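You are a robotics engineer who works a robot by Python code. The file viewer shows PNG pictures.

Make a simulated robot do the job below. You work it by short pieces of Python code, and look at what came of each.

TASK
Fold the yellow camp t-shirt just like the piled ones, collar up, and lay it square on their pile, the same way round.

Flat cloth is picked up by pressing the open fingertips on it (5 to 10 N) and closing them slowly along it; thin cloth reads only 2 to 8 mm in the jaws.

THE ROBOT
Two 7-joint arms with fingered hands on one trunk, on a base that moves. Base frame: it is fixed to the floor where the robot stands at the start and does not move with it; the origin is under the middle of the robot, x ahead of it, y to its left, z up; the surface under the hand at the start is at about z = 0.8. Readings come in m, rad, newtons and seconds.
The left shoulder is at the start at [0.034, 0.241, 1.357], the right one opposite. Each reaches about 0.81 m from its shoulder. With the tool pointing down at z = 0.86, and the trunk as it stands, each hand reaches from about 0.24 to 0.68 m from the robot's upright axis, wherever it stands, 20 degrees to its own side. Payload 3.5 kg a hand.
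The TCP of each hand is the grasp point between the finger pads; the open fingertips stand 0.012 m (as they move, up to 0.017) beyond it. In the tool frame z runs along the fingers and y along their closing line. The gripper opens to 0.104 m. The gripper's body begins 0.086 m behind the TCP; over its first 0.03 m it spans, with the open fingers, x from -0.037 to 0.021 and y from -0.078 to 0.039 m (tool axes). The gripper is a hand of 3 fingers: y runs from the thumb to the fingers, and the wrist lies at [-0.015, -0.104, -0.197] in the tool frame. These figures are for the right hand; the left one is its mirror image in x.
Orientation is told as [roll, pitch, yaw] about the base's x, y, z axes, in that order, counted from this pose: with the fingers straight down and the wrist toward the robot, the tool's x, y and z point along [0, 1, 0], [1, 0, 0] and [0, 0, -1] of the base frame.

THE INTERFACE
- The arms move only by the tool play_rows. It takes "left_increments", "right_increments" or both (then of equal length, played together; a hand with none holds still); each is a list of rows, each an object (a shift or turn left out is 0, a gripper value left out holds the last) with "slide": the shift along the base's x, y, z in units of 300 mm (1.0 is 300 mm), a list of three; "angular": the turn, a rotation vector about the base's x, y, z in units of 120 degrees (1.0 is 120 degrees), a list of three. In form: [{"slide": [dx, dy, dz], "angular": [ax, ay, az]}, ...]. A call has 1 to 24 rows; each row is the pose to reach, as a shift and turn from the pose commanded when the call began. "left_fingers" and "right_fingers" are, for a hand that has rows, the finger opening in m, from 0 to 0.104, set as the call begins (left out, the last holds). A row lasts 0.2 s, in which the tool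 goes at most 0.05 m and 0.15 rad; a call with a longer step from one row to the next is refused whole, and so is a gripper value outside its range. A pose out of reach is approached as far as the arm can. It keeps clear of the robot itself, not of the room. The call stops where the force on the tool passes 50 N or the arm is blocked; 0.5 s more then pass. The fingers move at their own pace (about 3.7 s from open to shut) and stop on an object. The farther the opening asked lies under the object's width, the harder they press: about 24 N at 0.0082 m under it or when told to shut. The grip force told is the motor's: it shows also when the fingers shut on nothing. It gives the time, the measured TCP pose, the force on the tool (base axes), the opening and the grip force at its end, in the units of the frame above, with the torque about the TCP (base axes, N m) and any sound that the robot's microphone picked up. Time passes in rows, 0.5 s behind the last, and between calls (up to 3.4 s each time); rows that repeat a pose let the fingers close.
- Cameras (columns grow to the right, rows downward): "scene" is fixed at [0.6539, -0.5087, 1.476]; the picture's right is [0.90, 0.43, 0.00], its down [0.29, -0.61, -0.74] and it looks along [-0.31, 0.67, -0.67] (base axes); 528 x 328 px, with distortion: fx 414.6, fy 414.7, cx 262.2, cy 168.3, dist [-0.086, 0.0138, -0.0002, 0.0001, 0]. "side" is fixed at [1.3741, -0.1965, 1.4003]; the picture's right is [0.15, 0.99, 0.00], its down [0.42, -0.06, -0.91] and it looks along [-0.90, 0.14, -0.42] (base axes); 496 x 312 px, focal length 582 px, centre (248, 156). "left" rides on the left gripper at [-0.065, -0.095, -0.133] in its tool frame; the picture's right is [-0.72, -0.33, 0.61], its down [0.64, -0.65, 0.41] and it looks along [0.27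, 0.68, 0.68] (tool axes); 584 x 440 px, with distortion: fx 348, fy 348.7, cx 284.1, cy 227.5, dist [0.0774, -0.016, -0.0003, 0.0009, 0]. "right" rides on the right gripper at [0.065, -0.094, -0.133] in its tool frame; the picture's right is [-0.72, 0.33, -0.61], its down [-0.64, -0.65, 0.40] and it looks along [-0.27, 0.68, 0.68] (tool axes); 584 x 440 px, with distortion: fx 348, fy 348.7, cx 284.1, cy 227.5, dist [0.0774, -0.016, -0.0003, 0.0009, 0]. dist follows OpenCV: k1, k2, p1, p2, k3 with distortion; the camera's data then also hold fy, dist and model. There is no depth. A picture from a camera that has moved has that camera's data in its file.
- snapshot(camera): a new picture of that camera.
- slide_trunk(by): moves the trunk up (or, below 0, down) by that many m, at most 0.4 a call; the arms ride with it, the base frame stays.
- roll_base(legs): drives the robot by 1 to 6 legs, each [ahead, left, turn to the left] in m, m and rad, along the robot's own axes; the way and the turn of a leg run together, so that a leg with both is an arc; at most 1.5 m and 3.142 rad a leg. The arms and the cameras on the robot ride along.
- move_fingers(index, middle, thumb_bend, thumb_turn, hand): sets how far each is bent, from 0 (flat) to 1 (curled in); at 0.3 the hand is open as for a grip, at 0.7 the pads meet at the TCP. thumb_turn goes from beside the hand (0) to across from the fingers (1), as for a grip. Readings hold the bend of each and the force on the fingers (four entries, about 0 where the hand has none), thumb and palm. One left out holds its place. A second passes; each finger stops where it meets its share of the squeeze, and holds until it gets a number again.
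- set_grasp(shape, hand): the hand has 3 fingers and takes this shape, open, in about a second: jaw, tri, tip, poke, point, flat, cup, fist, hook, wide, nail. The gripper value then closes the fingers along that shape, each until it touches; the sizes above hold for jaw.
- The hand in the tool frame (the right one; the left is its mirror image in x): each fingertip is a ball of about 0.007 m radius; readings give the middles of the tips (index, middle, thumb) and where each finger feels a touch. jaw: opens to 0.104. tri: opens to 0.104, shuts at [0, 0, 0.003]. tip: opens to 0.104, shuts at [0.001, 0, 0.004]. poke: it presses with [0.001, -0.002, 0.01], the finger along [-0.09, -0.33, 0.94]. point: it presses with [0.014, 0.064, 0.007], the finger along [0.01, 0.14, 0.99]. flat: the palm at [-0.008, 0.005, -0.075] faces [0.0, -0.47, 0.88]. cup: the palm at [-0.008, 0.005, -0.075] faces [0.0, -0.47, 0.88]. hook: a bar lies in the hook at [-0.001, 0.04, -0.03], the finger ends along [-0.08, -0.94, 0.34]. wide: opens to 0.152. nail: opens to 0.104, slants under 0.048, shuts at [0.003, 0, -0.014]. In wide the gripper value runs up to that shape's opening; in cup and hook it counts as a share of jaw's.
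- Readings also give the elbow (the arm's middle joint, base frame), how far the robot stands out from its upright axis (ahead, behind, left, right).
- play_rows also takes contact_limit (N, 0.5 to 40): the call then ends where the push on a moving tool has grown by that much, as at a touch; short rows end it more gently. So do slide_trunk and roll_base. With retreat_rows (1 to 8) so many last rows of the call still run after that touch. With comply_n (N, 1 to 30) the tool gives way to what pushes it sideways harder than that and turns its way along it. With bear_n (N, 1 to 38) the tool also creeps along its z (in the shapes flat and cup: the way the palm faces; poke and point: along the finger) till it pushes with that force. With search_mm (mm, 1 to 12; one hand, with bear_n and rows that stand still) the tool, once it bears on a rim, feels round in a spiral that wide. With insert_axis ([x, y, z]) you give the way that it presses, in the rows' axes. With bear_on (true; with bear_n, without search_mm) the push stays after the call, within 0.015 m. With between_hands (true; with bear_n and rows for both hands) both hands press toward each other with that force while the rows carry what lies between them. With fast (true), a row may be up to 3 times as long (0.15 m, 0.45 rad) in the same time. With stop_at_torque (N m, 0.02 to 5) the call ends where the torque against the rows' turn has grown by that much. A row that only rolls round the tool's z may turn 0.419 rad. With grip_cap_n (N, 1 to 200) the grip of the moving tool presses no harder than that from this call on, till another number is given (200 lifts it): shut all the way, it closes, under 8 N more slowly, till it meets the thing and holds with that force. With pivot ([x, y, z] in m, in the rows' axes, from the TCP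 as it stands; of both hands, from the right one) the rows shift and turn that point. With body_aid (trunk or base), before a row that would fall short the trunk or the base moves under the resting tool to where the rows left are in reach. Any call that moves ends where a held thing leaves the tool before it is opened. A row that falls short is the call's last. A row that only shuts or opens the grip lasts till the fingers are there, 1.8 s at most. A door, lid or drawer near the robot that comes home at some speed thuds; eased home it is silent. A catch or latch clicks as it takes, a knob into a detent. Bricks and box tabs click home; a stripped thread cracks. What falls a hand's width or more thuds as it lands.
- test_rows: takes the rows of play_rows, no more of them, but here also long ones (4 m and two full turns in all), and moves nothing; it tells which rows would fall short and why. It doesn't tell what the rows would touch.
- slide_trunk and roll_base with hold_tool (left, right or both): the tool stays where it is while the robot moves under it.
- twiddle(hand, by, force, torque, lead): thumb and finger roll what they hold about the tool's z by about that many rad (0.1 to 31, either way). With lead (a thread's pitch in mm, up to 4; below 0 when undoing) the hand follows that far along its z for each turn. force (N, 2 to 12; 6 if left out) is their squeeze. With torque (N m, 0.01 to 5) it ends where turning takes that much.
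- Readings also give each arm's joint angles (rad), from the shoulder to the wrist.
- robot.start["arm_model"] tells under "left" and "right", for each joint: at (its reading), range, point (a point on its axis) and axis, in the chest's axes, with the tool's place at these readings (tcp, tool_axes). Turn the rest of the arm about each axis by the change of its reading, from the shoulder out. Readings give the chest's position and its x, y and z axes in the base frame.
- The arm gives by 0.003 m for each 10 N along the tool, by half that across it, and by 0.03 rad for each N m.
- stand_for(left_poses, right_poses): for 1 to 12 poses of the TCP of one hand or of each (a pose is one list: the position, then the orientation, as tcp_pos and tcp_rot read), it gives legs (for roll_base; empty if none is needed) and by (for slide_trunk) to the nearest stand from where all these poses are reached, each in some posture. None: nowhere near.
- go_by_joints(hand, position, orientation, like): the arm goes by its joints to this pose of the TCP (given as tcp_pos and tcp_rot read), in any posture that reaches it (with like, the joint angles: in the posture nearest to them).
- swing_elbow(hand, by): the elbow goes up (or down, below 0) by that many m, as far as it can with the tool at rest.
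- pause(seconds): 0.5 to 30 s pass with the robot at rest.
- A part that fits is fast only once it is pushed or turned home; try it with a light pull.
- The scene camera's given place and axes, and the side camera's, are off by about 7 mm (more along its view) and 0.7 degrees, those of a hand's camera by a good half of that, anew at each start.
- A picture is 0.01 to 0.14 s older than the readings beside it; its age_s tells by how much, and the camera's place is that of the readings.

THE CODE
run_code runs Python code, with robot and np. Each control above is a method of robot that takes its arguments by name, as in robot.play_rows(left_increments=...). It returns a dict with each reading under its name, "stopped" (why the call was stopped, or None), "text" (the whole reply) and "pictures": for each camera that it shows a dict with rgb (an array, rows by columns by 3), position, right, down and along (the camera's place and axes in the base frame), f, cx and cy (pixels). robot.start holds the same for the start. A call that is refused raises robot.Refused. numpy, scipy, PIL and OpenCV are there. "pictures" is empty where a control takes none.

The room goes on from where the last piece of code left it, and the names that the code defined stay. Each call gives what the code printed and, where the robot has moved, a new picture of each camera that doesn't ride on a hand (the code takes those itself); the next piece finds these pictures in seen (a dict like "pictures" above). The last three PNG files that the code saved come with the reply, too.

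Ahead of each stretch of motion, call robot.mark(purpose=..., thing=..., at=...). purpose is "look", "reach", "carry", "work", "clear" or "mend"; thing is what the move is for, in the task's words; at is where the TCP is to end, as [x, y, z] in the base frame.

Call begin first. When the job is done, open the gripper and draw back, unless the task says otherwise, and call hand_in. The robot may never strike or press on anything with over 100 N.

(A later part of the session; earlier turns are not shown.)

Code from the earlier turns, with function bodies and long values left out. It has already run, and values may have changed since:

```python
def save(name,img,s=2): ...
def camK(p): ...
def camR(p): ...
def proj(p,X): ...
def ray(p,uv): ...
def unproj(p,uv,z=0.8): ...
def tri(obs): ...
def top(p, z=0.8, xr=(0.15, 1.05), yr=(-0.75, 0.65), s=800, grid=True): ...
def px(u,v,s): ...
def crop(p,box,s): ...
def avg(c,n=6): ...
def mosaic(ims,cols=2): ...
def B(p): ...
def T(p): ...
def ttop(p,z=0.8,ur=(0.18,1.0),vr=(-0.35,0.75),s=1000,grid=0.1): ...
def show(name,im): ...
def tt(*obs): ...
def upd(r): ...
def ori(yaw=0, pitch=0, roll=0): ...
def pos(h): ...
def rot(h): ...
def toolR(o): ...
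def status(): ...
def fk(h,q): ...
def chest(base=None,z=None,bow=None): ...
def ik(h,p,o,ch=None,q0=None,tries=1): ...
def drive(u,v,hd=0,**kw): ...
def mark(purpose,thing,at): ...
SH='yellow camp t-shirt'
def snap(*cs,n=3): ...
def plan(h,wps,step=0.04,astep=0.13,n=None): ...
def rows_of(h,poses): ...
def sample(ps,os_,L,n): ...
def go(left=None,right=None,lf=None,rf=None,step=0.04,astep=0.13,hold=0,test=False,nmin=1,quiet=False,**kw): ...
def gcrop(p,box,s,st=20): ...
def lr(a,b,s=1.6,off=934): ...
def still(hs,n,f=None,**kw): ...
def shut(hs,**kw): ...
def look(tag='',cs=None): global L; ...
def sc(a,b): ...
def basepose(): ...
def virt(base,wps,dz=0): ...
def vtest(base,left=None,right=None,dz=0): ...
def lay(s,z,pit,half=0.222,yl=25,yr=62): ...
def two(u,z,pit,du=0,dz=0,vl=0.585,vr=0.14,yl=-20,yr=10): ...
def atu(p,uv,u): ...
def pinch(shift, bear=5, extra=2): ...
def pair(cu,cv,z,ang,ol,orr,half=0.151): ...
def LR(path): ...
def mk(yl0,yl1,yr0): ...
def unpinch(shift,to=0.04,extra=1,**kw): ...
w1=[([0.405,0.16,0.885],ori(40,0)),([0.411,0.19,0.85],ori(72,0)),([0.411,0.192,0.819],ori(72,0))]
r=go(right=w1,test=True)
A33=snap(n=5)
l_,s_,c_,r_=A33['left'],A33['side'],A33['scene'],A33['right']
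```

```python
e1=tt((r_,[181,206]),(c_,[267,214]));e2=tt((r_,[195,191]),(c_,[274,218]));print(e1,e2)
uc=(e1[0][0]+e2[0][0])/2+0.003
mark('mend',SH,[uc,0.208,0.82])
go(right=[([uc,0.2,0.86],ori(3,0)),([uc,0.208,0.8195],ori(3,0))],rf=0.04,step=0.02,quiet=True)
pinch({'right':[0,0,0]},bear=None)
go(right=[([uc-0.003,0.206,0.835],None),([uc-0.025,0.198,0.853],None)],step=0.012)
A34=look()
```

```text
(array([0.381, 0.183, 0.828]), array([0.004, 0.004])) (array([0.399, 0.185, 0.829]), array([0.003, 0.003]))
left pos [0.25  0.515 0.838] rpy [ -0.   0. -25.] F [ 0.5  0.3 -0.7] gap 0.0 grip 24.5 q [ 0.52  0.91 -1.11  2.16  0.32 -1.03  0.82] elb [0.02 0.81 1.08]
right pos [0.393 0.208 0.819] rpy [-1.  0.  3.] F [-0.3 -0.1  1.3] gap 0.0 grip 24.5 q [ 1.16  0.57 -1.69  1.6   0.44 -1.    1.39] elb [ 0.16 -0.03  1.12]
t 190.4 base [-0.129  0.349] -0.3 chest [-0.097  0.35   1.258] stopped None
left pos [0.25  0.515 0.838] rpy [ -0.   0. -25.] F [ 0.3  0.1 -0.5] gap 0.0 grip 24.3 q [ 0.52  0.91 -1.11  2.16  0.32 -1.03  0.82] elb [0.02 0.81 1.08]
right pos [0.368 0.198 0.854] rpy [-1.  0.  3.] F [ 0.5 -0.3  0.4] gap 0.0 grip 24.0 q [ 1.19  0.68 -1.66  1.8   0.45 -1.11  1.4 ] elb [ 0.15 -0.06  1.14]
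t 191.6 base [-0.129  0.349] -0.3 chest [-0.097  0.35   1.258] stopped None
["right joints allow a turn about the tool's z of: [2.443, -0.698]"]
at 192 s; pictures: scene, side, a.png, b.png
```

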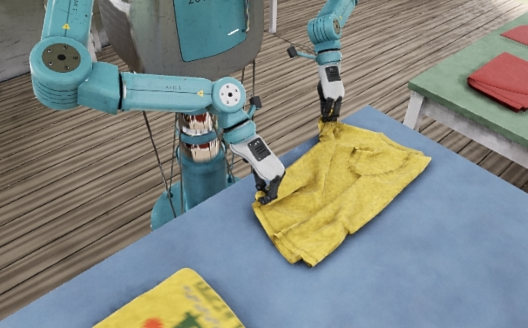

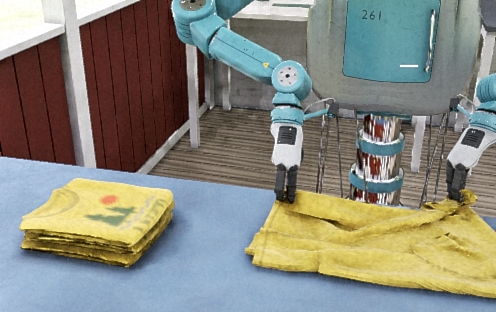

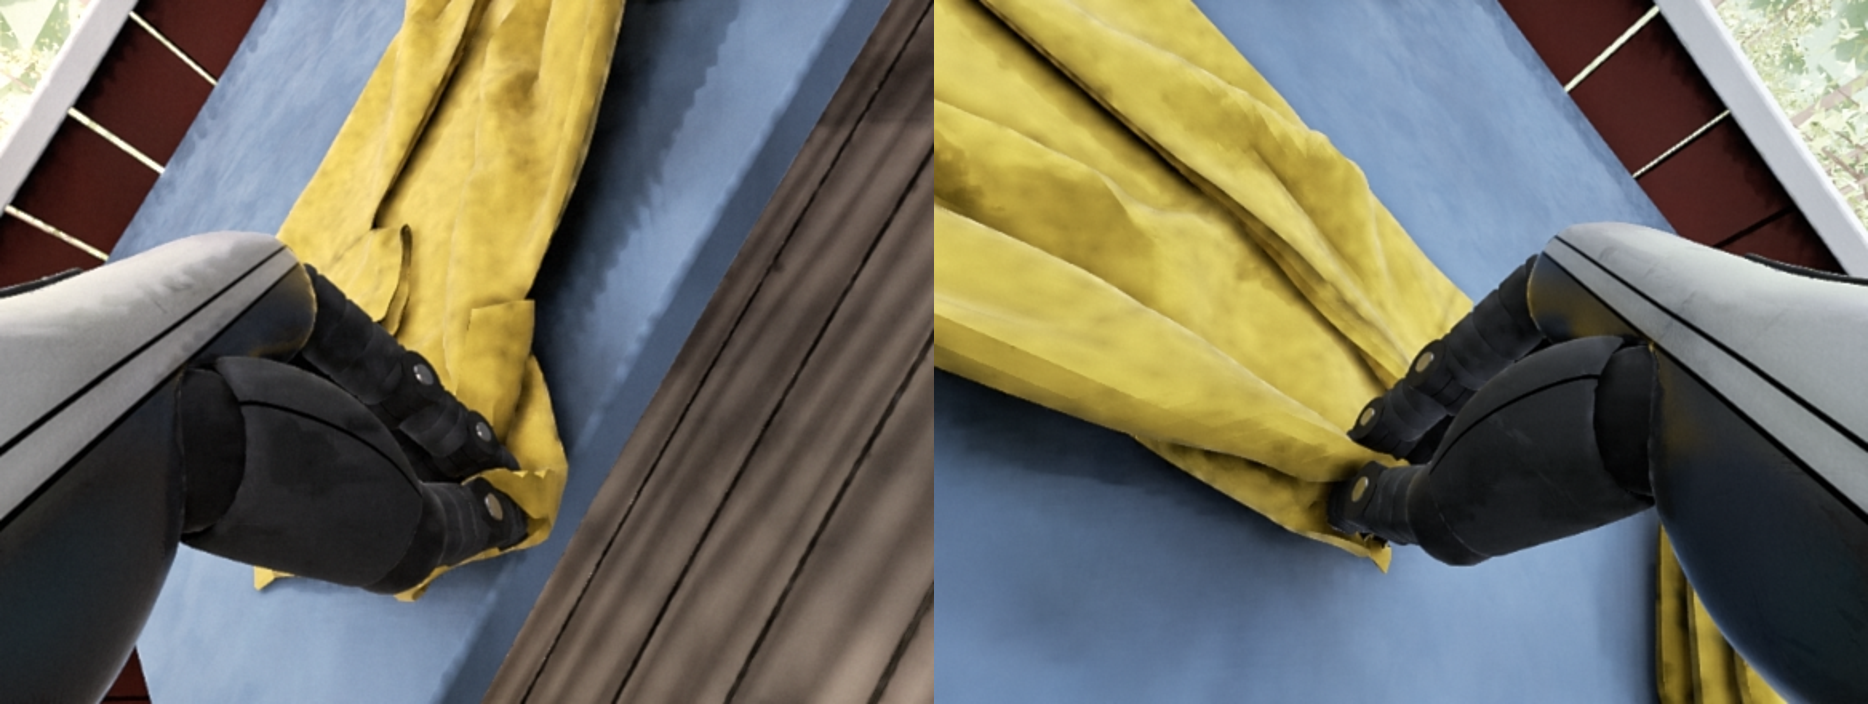

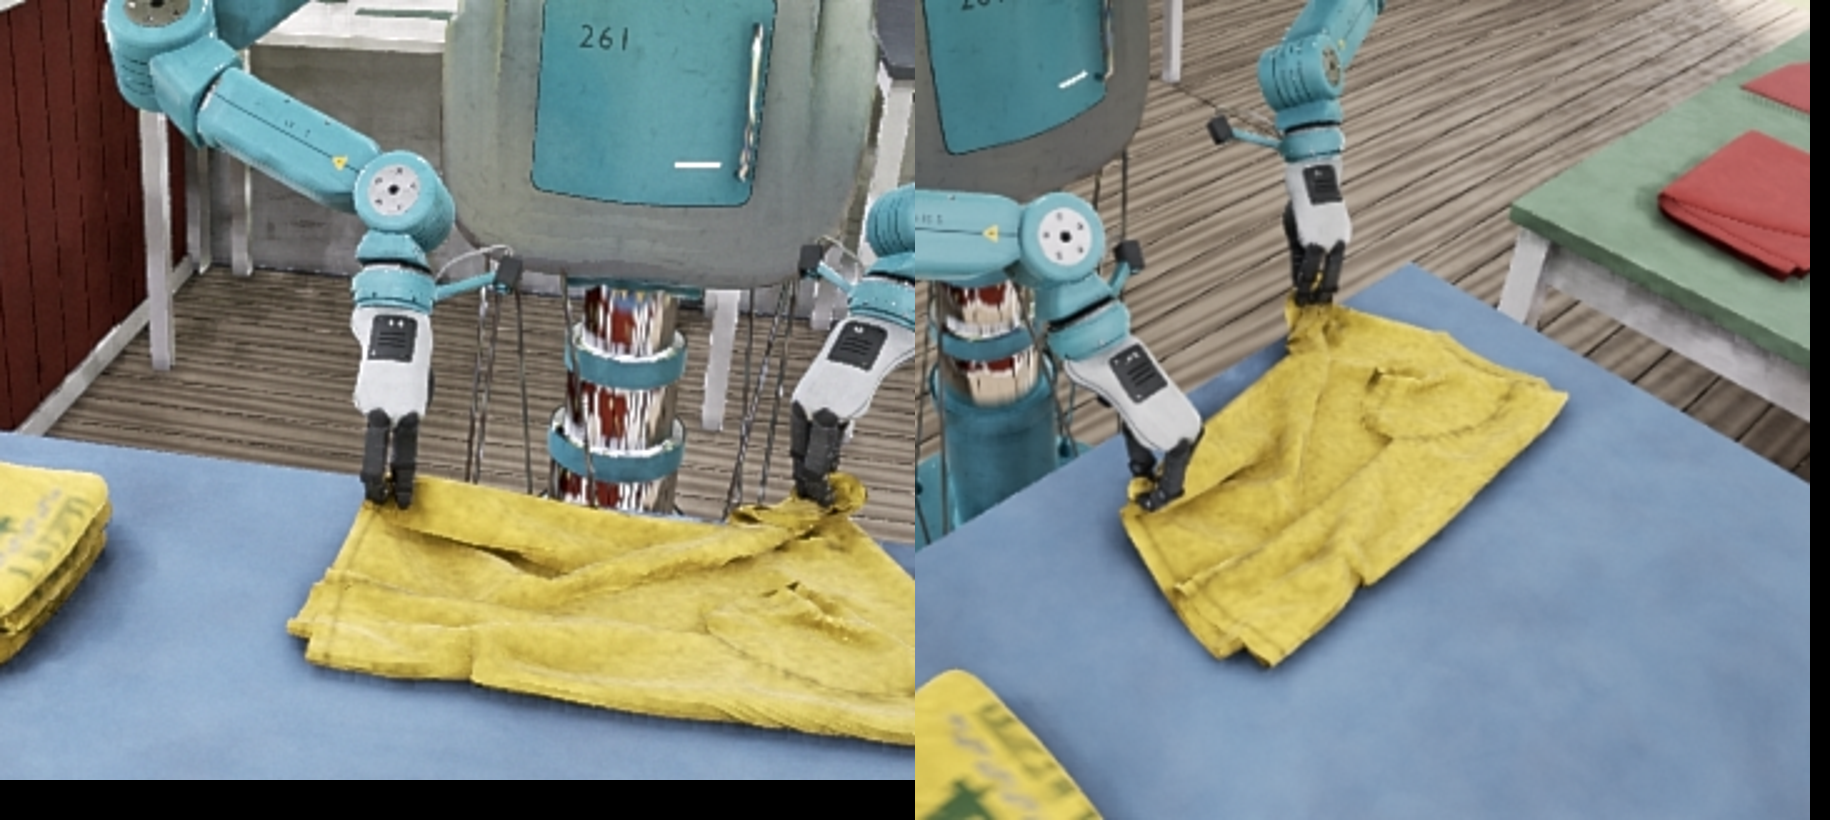

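```python
mark('mend',SH,[0.30,0.165,0.825])
go(right=[([0.335,0.18,0.845],ori(2,0)),([0.298,0.163,0.825],ori(0,0))],left=[([0.252,0.515,0.835],ori(-35,0)),([0.254,0.515,0.83],ori(-45,0))],step=0.012)
A35=look()
show('b.png',mosaic([ttop(A35[c],0.808,(0.2,0.6),(0.08,0.68),1500,0.05) for c in ['scene','side']],2))
```

```text
left pos [0.253 0.514 0.83 ] rpy [  0.  -0. -45.] F [ 0.  -0.1 -0.4] gap 0.0 grip 23.5 q [ 0.65  0.97 -1.22  2.05  0.61 -0.76  0.4 ] elb [0.04 0.82 1.1 ]
right pos [0.299 0.163 0.825] rpy [0. 0. 0.] F [0.  0.  0.4] gap 0.0 grip 23.2 q [ 1.06  0.84 -1.7   2.    0.24 -1.14  1.56] elb [ 0.1  -0.1   1.13]
t 194.2 base [-0.129  0.349] -0.3 chest [-0.097  0.35   1.258] stopped None
["left joints allow a turn about the tool's z of: [3.665, -2.094]", "right joints allow a turn about the tool's z of: [1.92, -1.047]"]
at 194 s; pictures: scene, side, a.png, b.png
```

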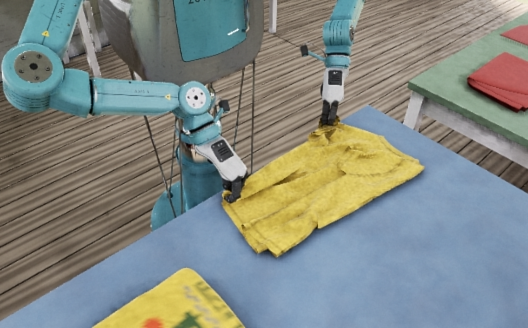

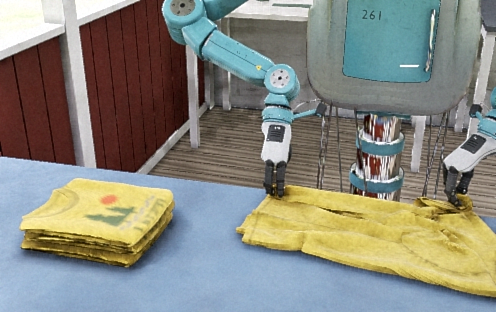

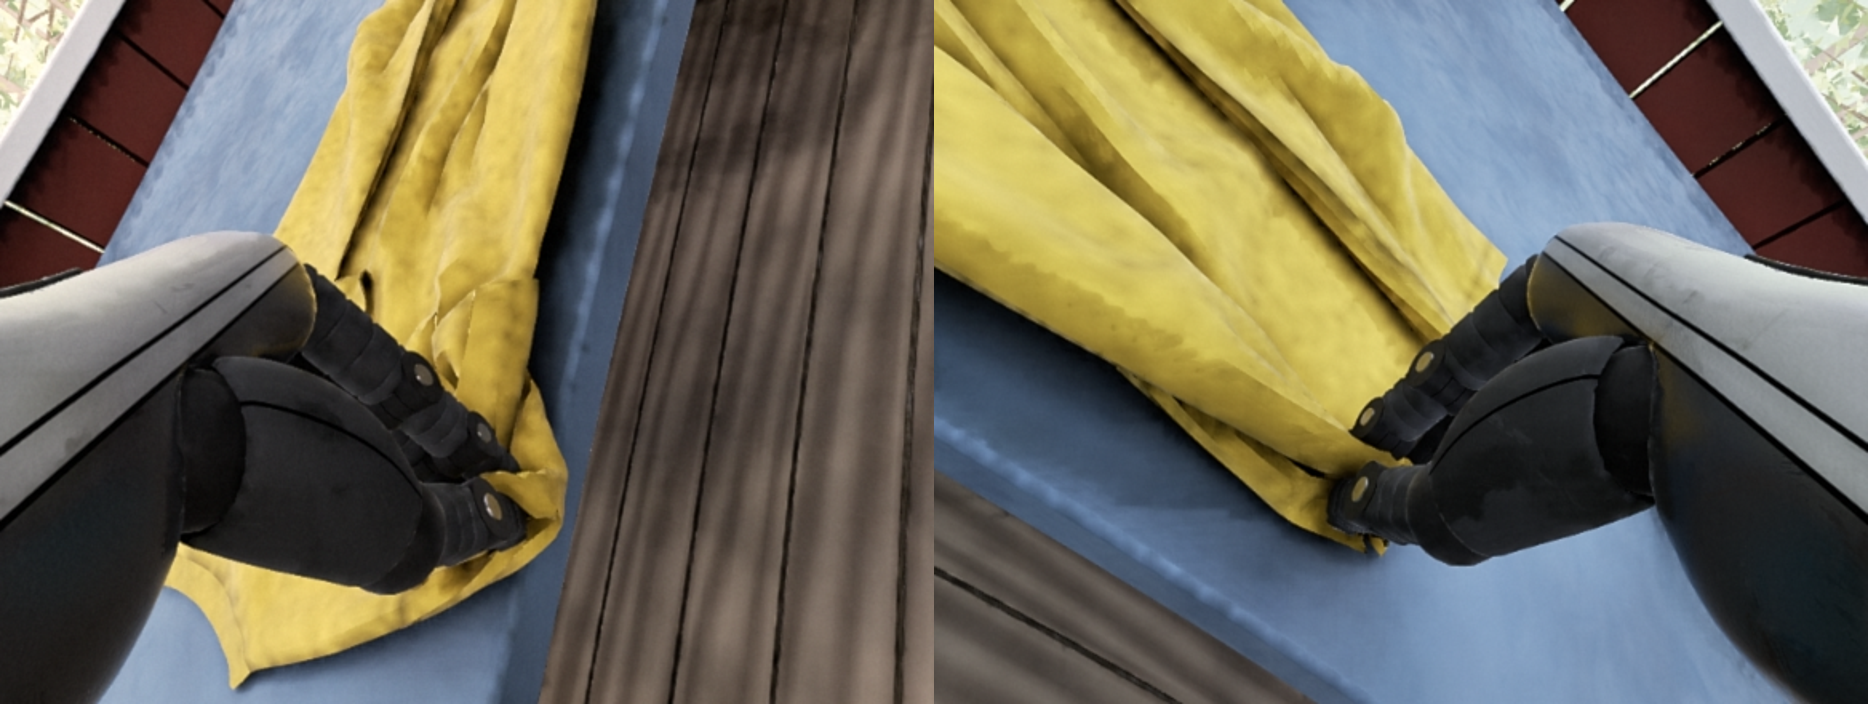

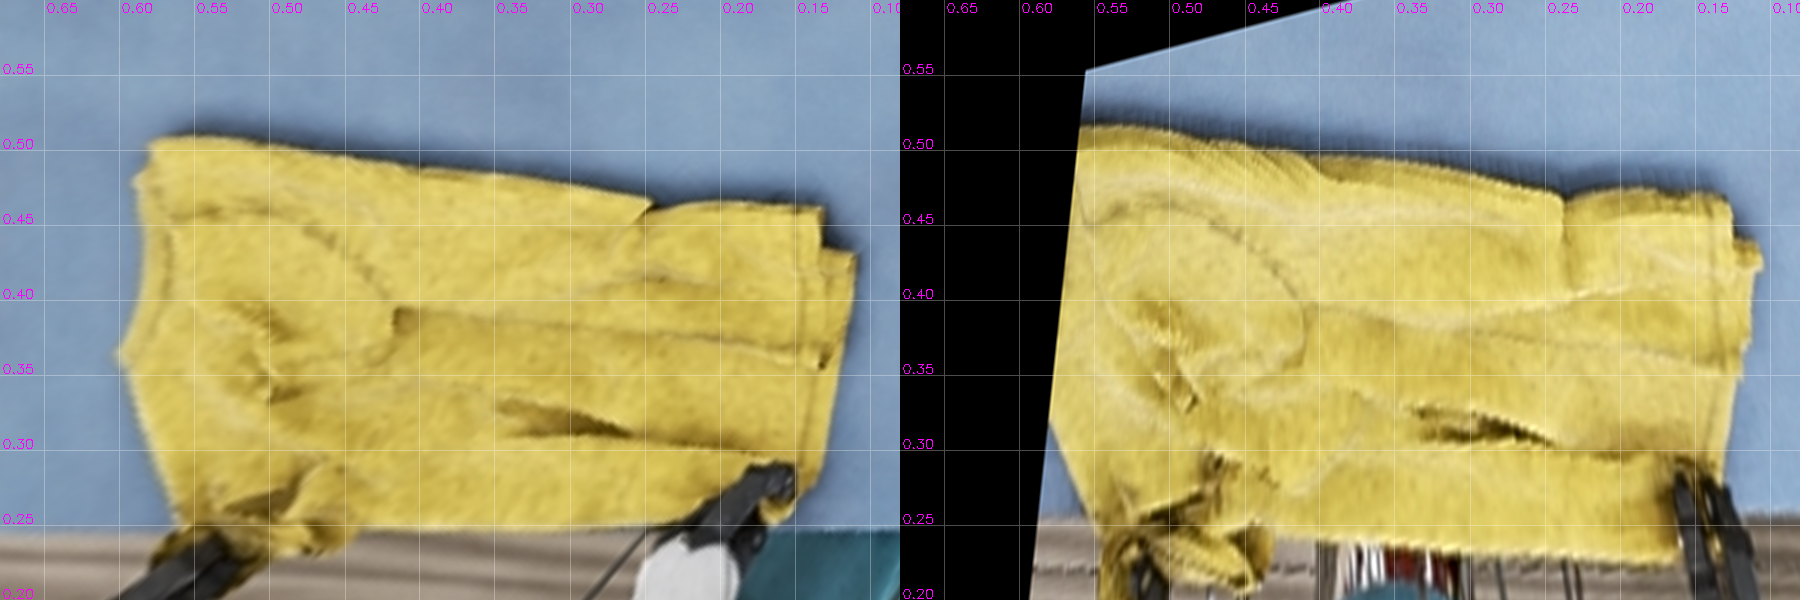

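```python
mark('mend',SH,[0.265,0.12,0.875])
unpinch({'right':[-0.008,0,0]},0.03,extra=0)
go(right=[([0.288,0.16,0.855],None),([0.265,0.115,0.88],ori(0,0))],step=0.02)
A36=snap(n=4)
l_,s_,c_,r_=A36['left'],A36['side'],A36['scene'],A36['right']
show('a.png',mosaic([gcrop(r_,(0,60,330,360),3),gcrop(s_,(225,175,335,265),8,10)]))
show('b.png',mosaic([ttop(A36[c],0.808,(0.2,0.6),(0.08,0.68),1500,0.05) for c in ['scene','right']],2))
show('c.png',gcrop(c_,(205,160,305,260),8,10))
```

```text
left pos [0.253 0.514 0.83 ] rpy [  0.  -0. -45.] F [ 0.   0.2 -0.5] gap 0.0 grip 24.0 q [ 0.65  0.97 -1.22  2.05  0.61 -0.76  0.4 ] elb [0.04 0.82 1.1 ]
right pos [0.291 0.163 0.825] rpy [ 0. -0.  0.] F [-0.3 -0.9  0.5] gap 0.0283 grip 0.1 q [ 1.05  0.85 -1.71  2.03  0.22 -1.16  1.57] elb [ 0.1  -0.1   1.13]
t 196.6 base [-0.129  0.349] -0.3 chest [-0.097  0.35   1.258] stopped None
left pos [0.253 0.514 0.83 ] rpy [  0.  -0. -45.] F [ 0.2 -0.  -0.5] gap 0.0 grip 24.3 q [ 0.65  0.97 -1.22  2.05  0.61 -0.76  0.4 ] elb [0.04 0.82 1.1 ]
right pos [0.264 0.115 0.88 ] rpy [ 0.  0. -0.] F [ 0.5 -0.4  0.9] gap 0.0283 grip 0.1 q [ 1.13  1.09 -1.7   2.27  0.3  -1.18  1.51] elb [ 0.06 -0.14  1.17]
t 198.0 base [-0.129  0.349] -0.3 chest [-0.097  0.35   1.258] stopped None
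["right joints allow a turn about the tool's z of: [1.745, -0.873]"]
at 198 s; pictures: scene, side, a.png, b.png, c.png
```

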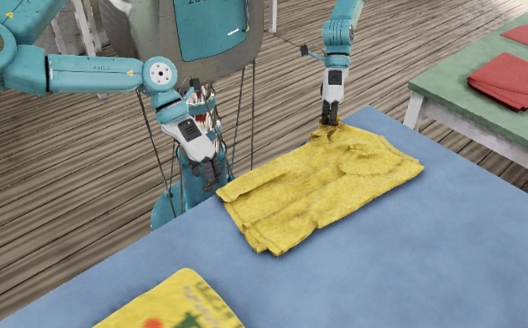

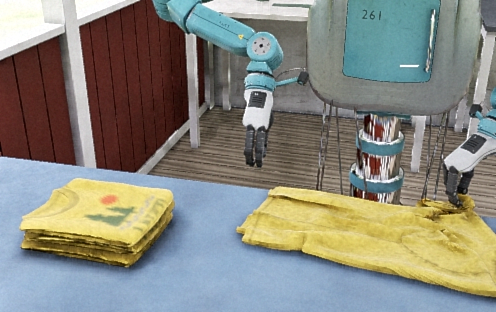

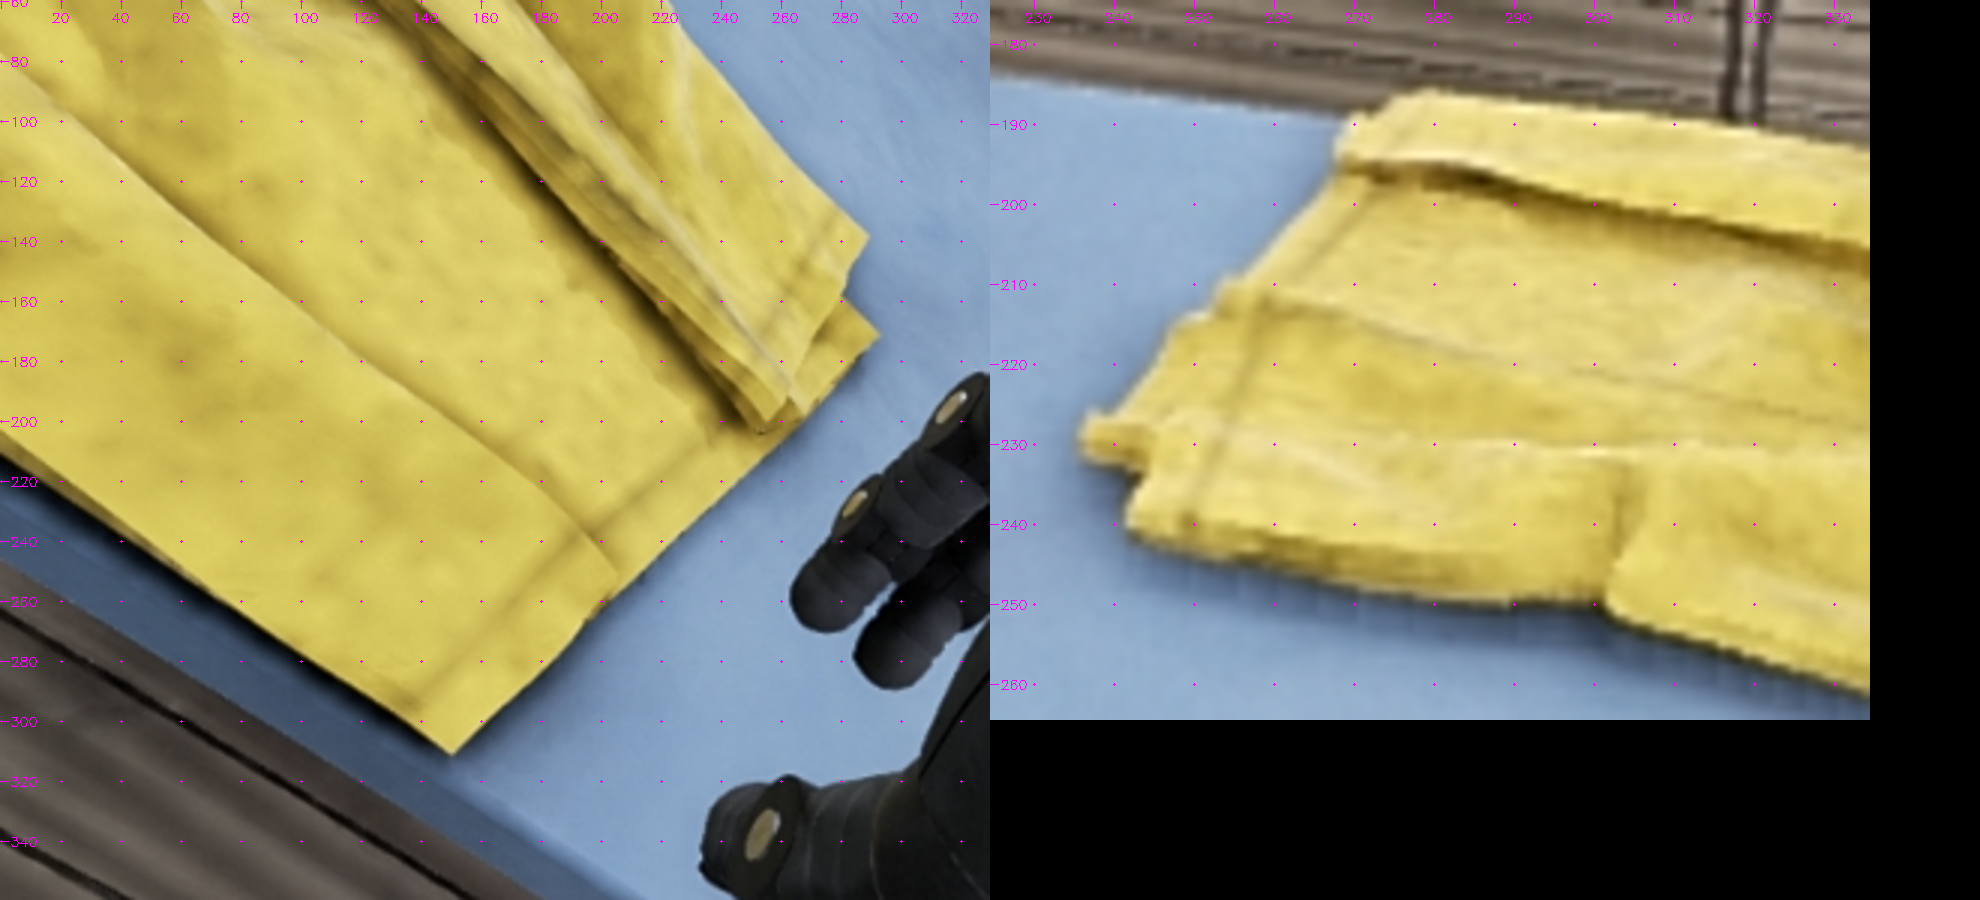

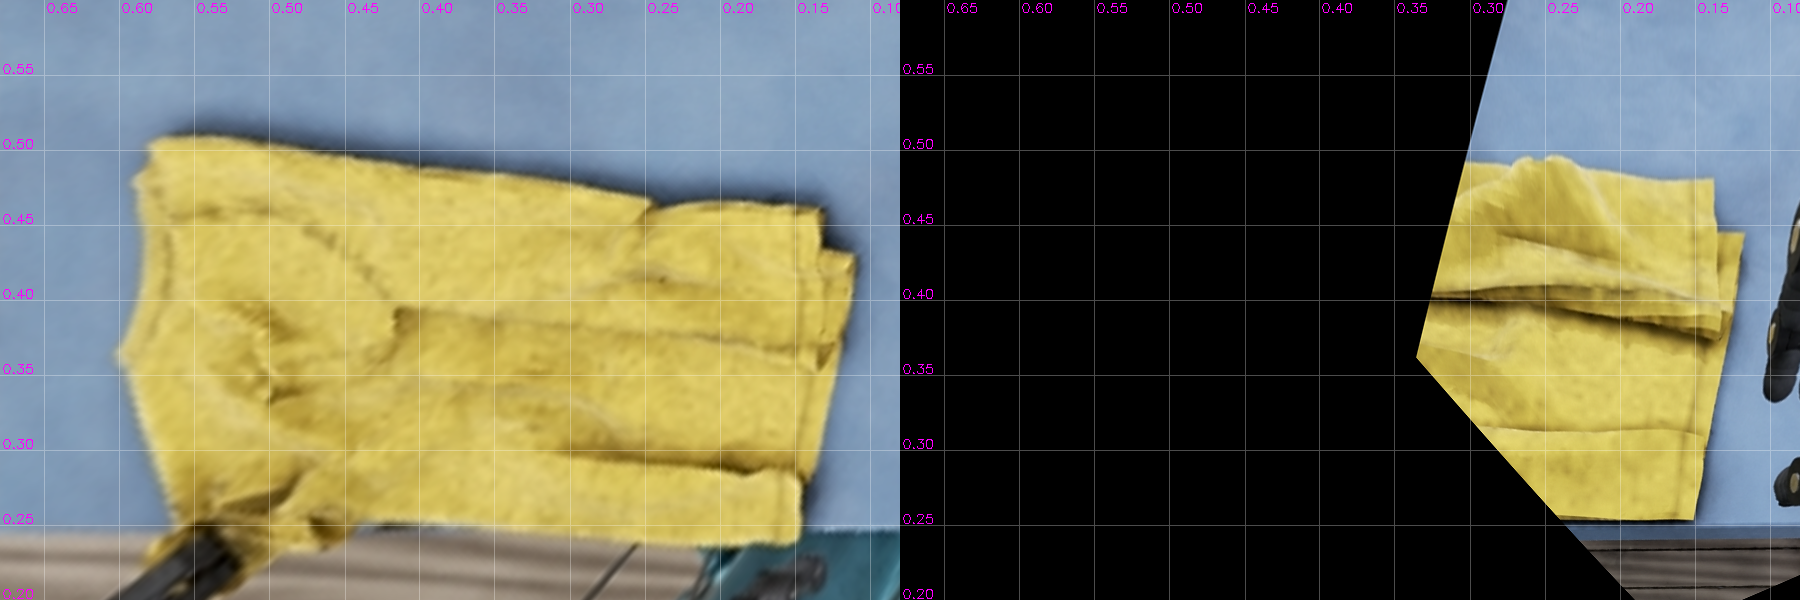

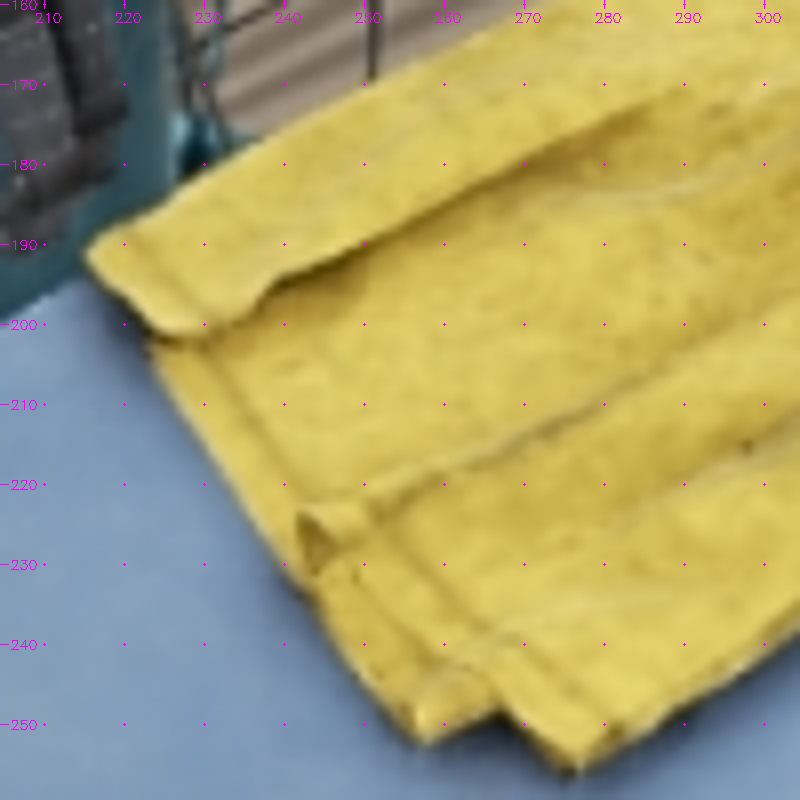

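```python
print(tt((r_,[150,311]),(c_,[215,191])),tt((r_,[150,311]),(s_,[279,186])))
mark('mend',SH,[0.266,0.172,0.82])
go(right=[([0.252,0.165,0.85],ori(0,-22)),([0.257,0.172,0.82],ori(0,-25))],rf=0.03,step=0.02,quiet=True)
pinch({'right':[0.009,0,0]},bear=None)
go(right=[([0.258,0.172,0.829],ori(0,-25)),([0.232,0.171,0.826],ori(0,-25))],step=0.01)
A37=look()
show('b.png',mosaic([ttop(A37[c],0.808,(0.18,0.58),(0.08,0.68),1500,0.05) for c in ['scene','side']],2))
```

```text
(array([0.248, 0.148, 0.816]), array([0.005, 0.005])) (array([0.25 , 0.152, 0.815]), array([0.001, 0.001]))
left pos [0.253 0.514 0.83 ] rpy [  0.  -0. -45.] F [ 0.3  0.  -0.9] gap 0.0 grip 24.5 q [ 0.65  0.97 -1.22  2.05  0.61 -0.76  0.4 ] elb [0.04 0.82 1.1 ]
right pos [0.266 0.172 0.82 ] rpy [ -0. -25.   0.] F [ 0.6 -0.4  1. ] gap 0.0 grip 24.0 q [ 0.81  0.81 -1.83  2.06 -0.56 -1.37  1.89] elb [ 0.07 -0.09  1.08]
t 201.9 base [-0.129  0.349] -0.3 chest [-0.097  0.35   1.258] stopped None
left pos [0.253 0.514 0.83 ] rpy [  0.  -0. -45.] F [ 0.2 -0.  -1. ] gap 0.0 grip 24.1 q [ 0.65  0.97 -1.22  2.05  0.61 -0.76  0.4 ] elb [0.04 0.82 1.1 ]
right pos [0.232 0.171 0.826] rpy [  0. -25.   0.] F [ 1.1 -0.1  0.8] gap 0.0 grip 24.3 q [ 0.75  0.85 -1.85  2.15 -0.63 -1.43  1.89] elb [ 0.05 -0.1   1.08]
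t 203.1 base [-0.129  0.349] -0.3 chest [-0.097  0.35   1.258] stopped None
["right joints allow a turn about the tool's z of: [1.92, -1.745]"]
at 203 s; pictures: scene, side, a.png, b.png
```

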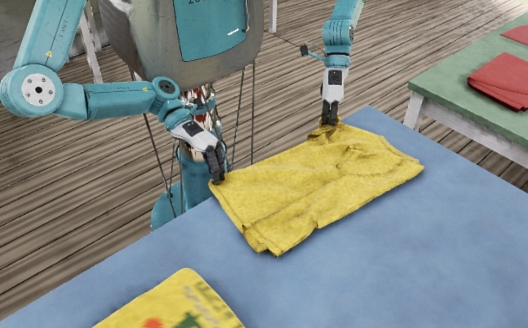

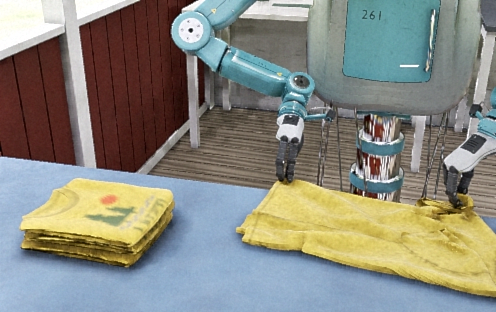

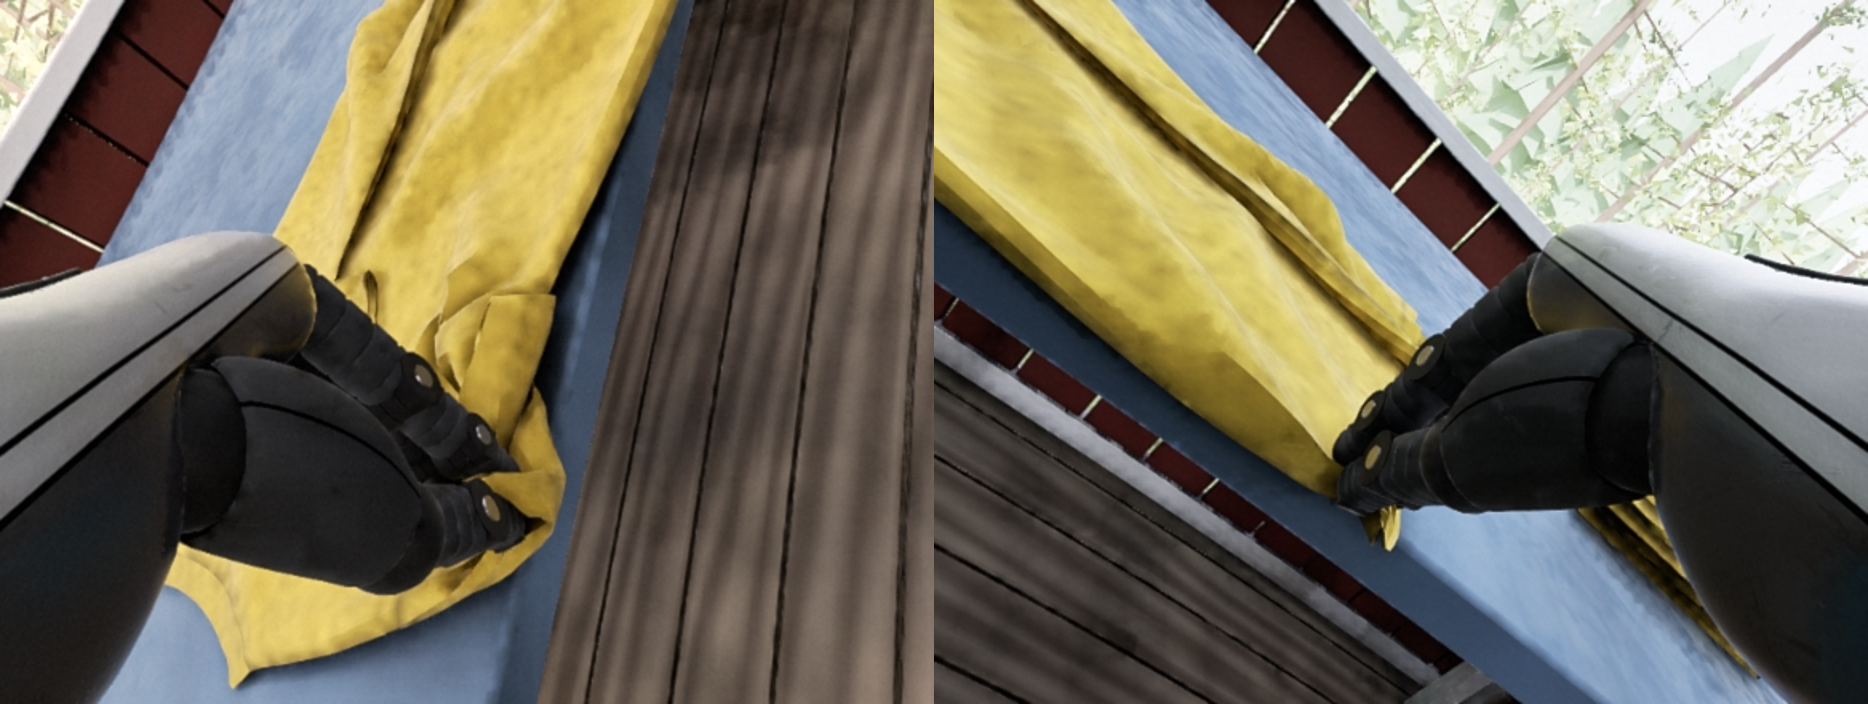

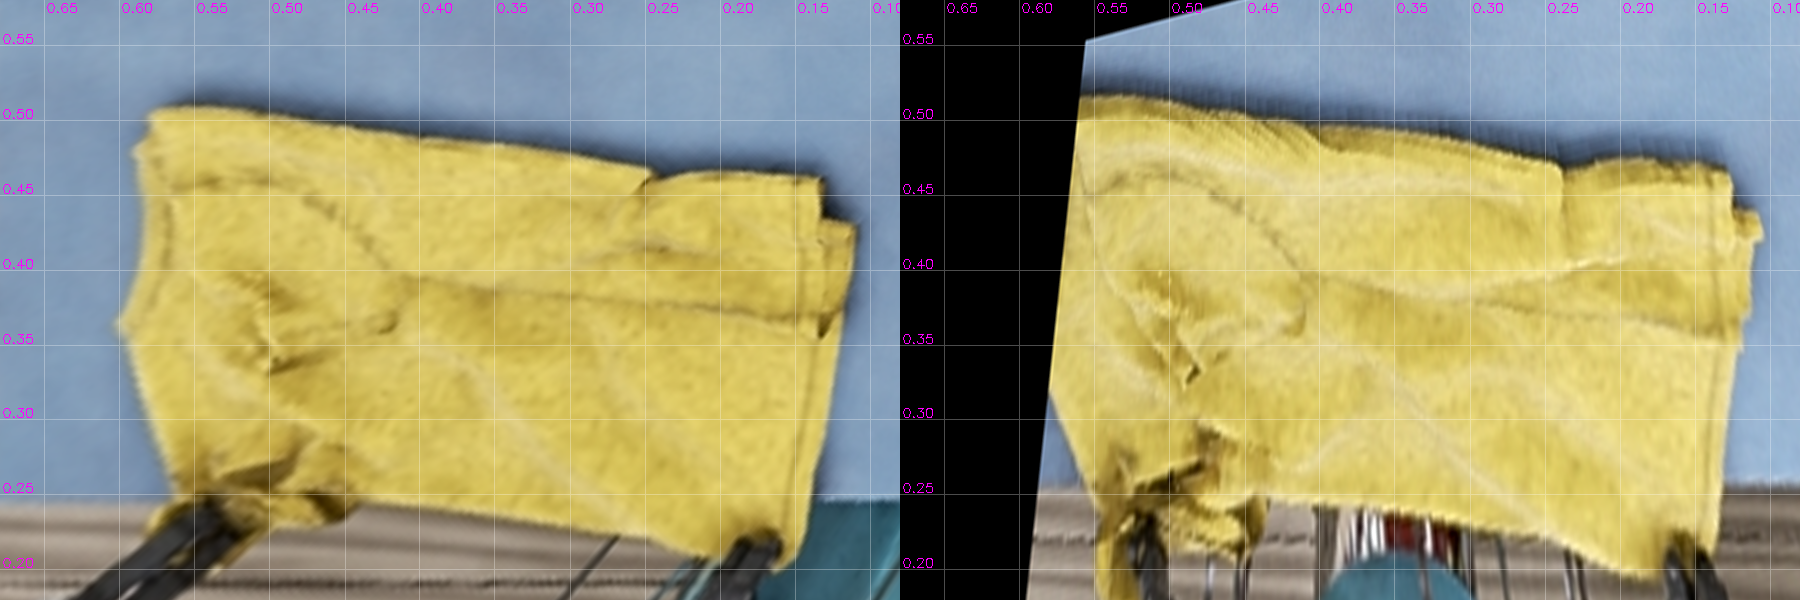

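```python
mark('work',SH,[0.415,0.484,0.838])
wl=[([0.268,0.512,0.867],ori(-48,0)),([0.32,0.503,0.897],ori(-52,0)),([0.38,0.491,0.872],ori(-55,0)),([0.414,0.485,0.838],ori(-57,0))]
wr=[([0.25,0.169,0.841],ori(-2,-16)),([0.279,0.165,0.853],ori(-4,-2)),([0.304,0.162,0.843],ori(-6,10)),([0.318,0.16,0.826],ori(-7,18))]
r=go(left=wl,right=wr,test=True)
if 'every row is in reach' in r['text']:
    go(left=wl,right=wr,step=0.016)
    A38=look()
    show('b.png',mosaic([ttop(A38[c],0.808,(0.2,0.58),(0.08,0.68),1500,0.05) for c in ['scene','side']],2))
```

```text
every row is in reach
left fingertips at the last pose, as now bent (base frame): [[0.568, 0.276, 0.835], [0.586, 0.279, 0.834], [0.573, 0.287, 0.834]]
right fingertips at the last pose, as now bent (base frame): [[0.362, 0.023, 0.82], [0.352, 0.006, 0.82], [0.352, 0.02, 0.823]]
left pos [0.414 0.485 0.838] rpy [  0.   0. -57.] F [-0.6  0.8 -0.6] gap 0.0 grip 24.4 q [ 1.02  0.57 -1.25  1.3   1.33 -0.78 -0.44] elb [0.14 0.73 1.1 ]
right pos [0.318 0.16  0.826] rpy [-0. 18. -7.] F [-0.5  0.2  0.6] gap 0.0 grip 23.5 q [ 1.14  0.73 -1.59  1.75  0.77 -1.2   1.32] elb [ 0.13 -0.07  1.13]
t 206.5 base [-0.129  0.349] -0.3 chest [-0.097  0.35   1.258] stopped None
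["left joints allow a turn about the tool's z of: [0.873, -2.618]", "right joints allow a turn about the tool's z of: [2.094, -2.094]"]
at 207 s; pictures: scene, side, a.png, b.png
```

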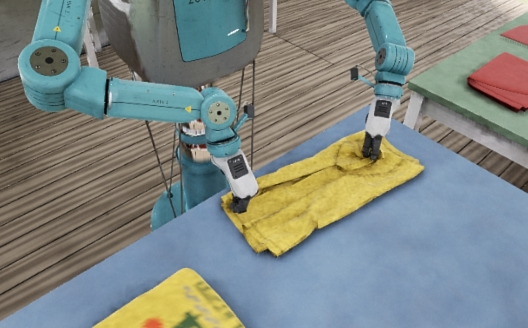

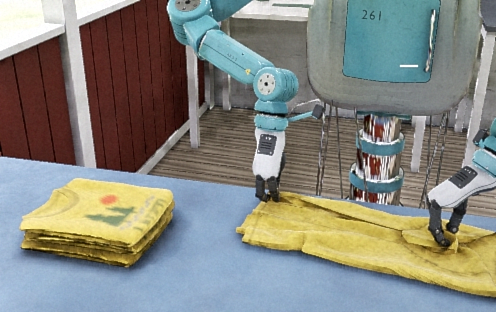

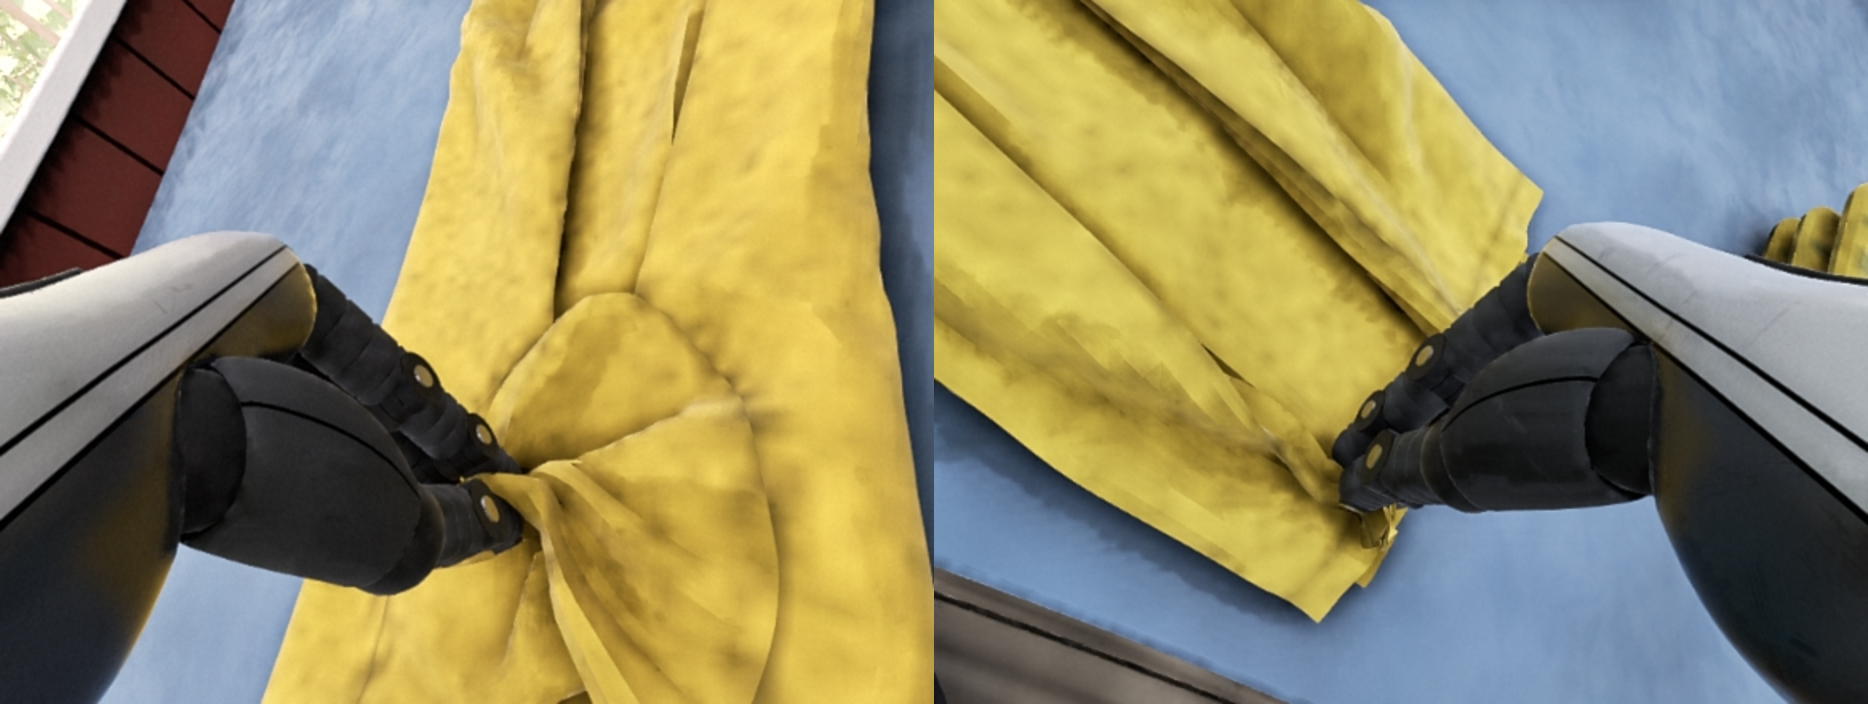

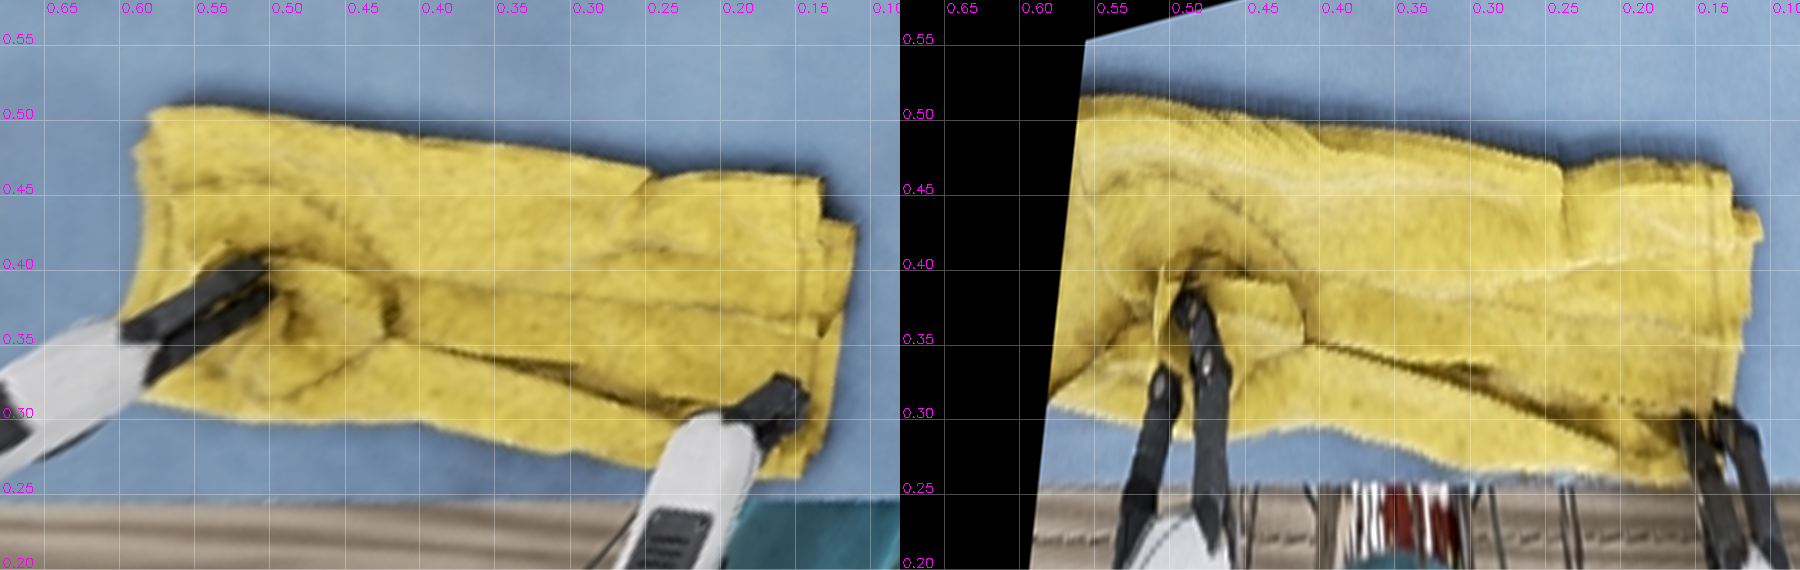

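```python
mark('work',SH,[0.428,0.479,0.832])
go(left=[([0.428,0.479,0.832],ori(-57,0))],right=[([0.335,0.157,0.8235],ori(-7,14))],step=0.006,quiet=True)
mark('clear',SH,[0.36,0.15,0.90])
unpinch({'left':[0.002,0,0.002],'right':[0.008,0,0.006]},0.024,extra=0)
go(left=[([0.432,0.48,0.87],ori(-55,0)),([0.42,0.56,0.93],ori(-40,0)),([0.40,0.66,0.95],ori(-45,0))],right=[([0.356,0.156,0.84],ori(-7,10)),([0.36,0.15,0.89],ori(0,0)),([0.33,0.17,0.94],ori(15,0))],lf=0.045,rf=0.045,step=0.025)
A39=look()
show('b.png',mosaic([ttop(A39[c],0.808,(0.2,0.58),(0.08,0.68),1500,0.05) for c in ['scene','side','left','right']],2))
```

```text
left pos [0.43  0.479 0.834] rpy [ -0.  -0. -57.] F [ 0.2  0.4 -0.7] gap 0.0245 grip 0.0 q [ 1.03  0.51 -1.23  1.18  1.39 -0.78 -0.53] elb [0.15 0.71 1.1 ]
right pos [0.342 0.157 0.829] rpy [ 0. 14. -7.] F [-0.4 -0.2  0.1] gap 0.025 grip 0.0 q [ 1.14  0.72 -1.57  1.71  0.73 -1.16  1.31] elb [ 0.13 -0.07  1.13]
t 210.0 base [-0.129  0.349] -0.3 chest [-0.097  0.35   1.258] stopped None
left pos [0.4  0.66 0.95] rpy [ -0.  -0. -45.] F [-0.1  0.7 -0.5] gap 0.0445 grip 0.1 q [ 1.06  1.05 -1.09  1.55  1.55 -0.91 -0.44] elb [0.07 0.84 1.17]
right pos [0.33 0.17 0.94] rpy [-0. -0. 15.] F [ 0.1 -0.5  0.3] gap 0.0455 grip 0.0 q [ 1.29  0.94 -1.57  2.12  0.64 -1.09  1.13] elb [ 0.11 -0.12  1.18]
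t 212.7 base [-0.129  0.349] -0.3 chest [-0.097  0.35   1.258] stopped None
["left joints allow a turn about the tool's z of: [1.396, -3.665]", "right joints allow a turn about the tool's z of: [2.094, -3.665]"]
at 213 s; pictures: scene, side, a.png, b.png
```

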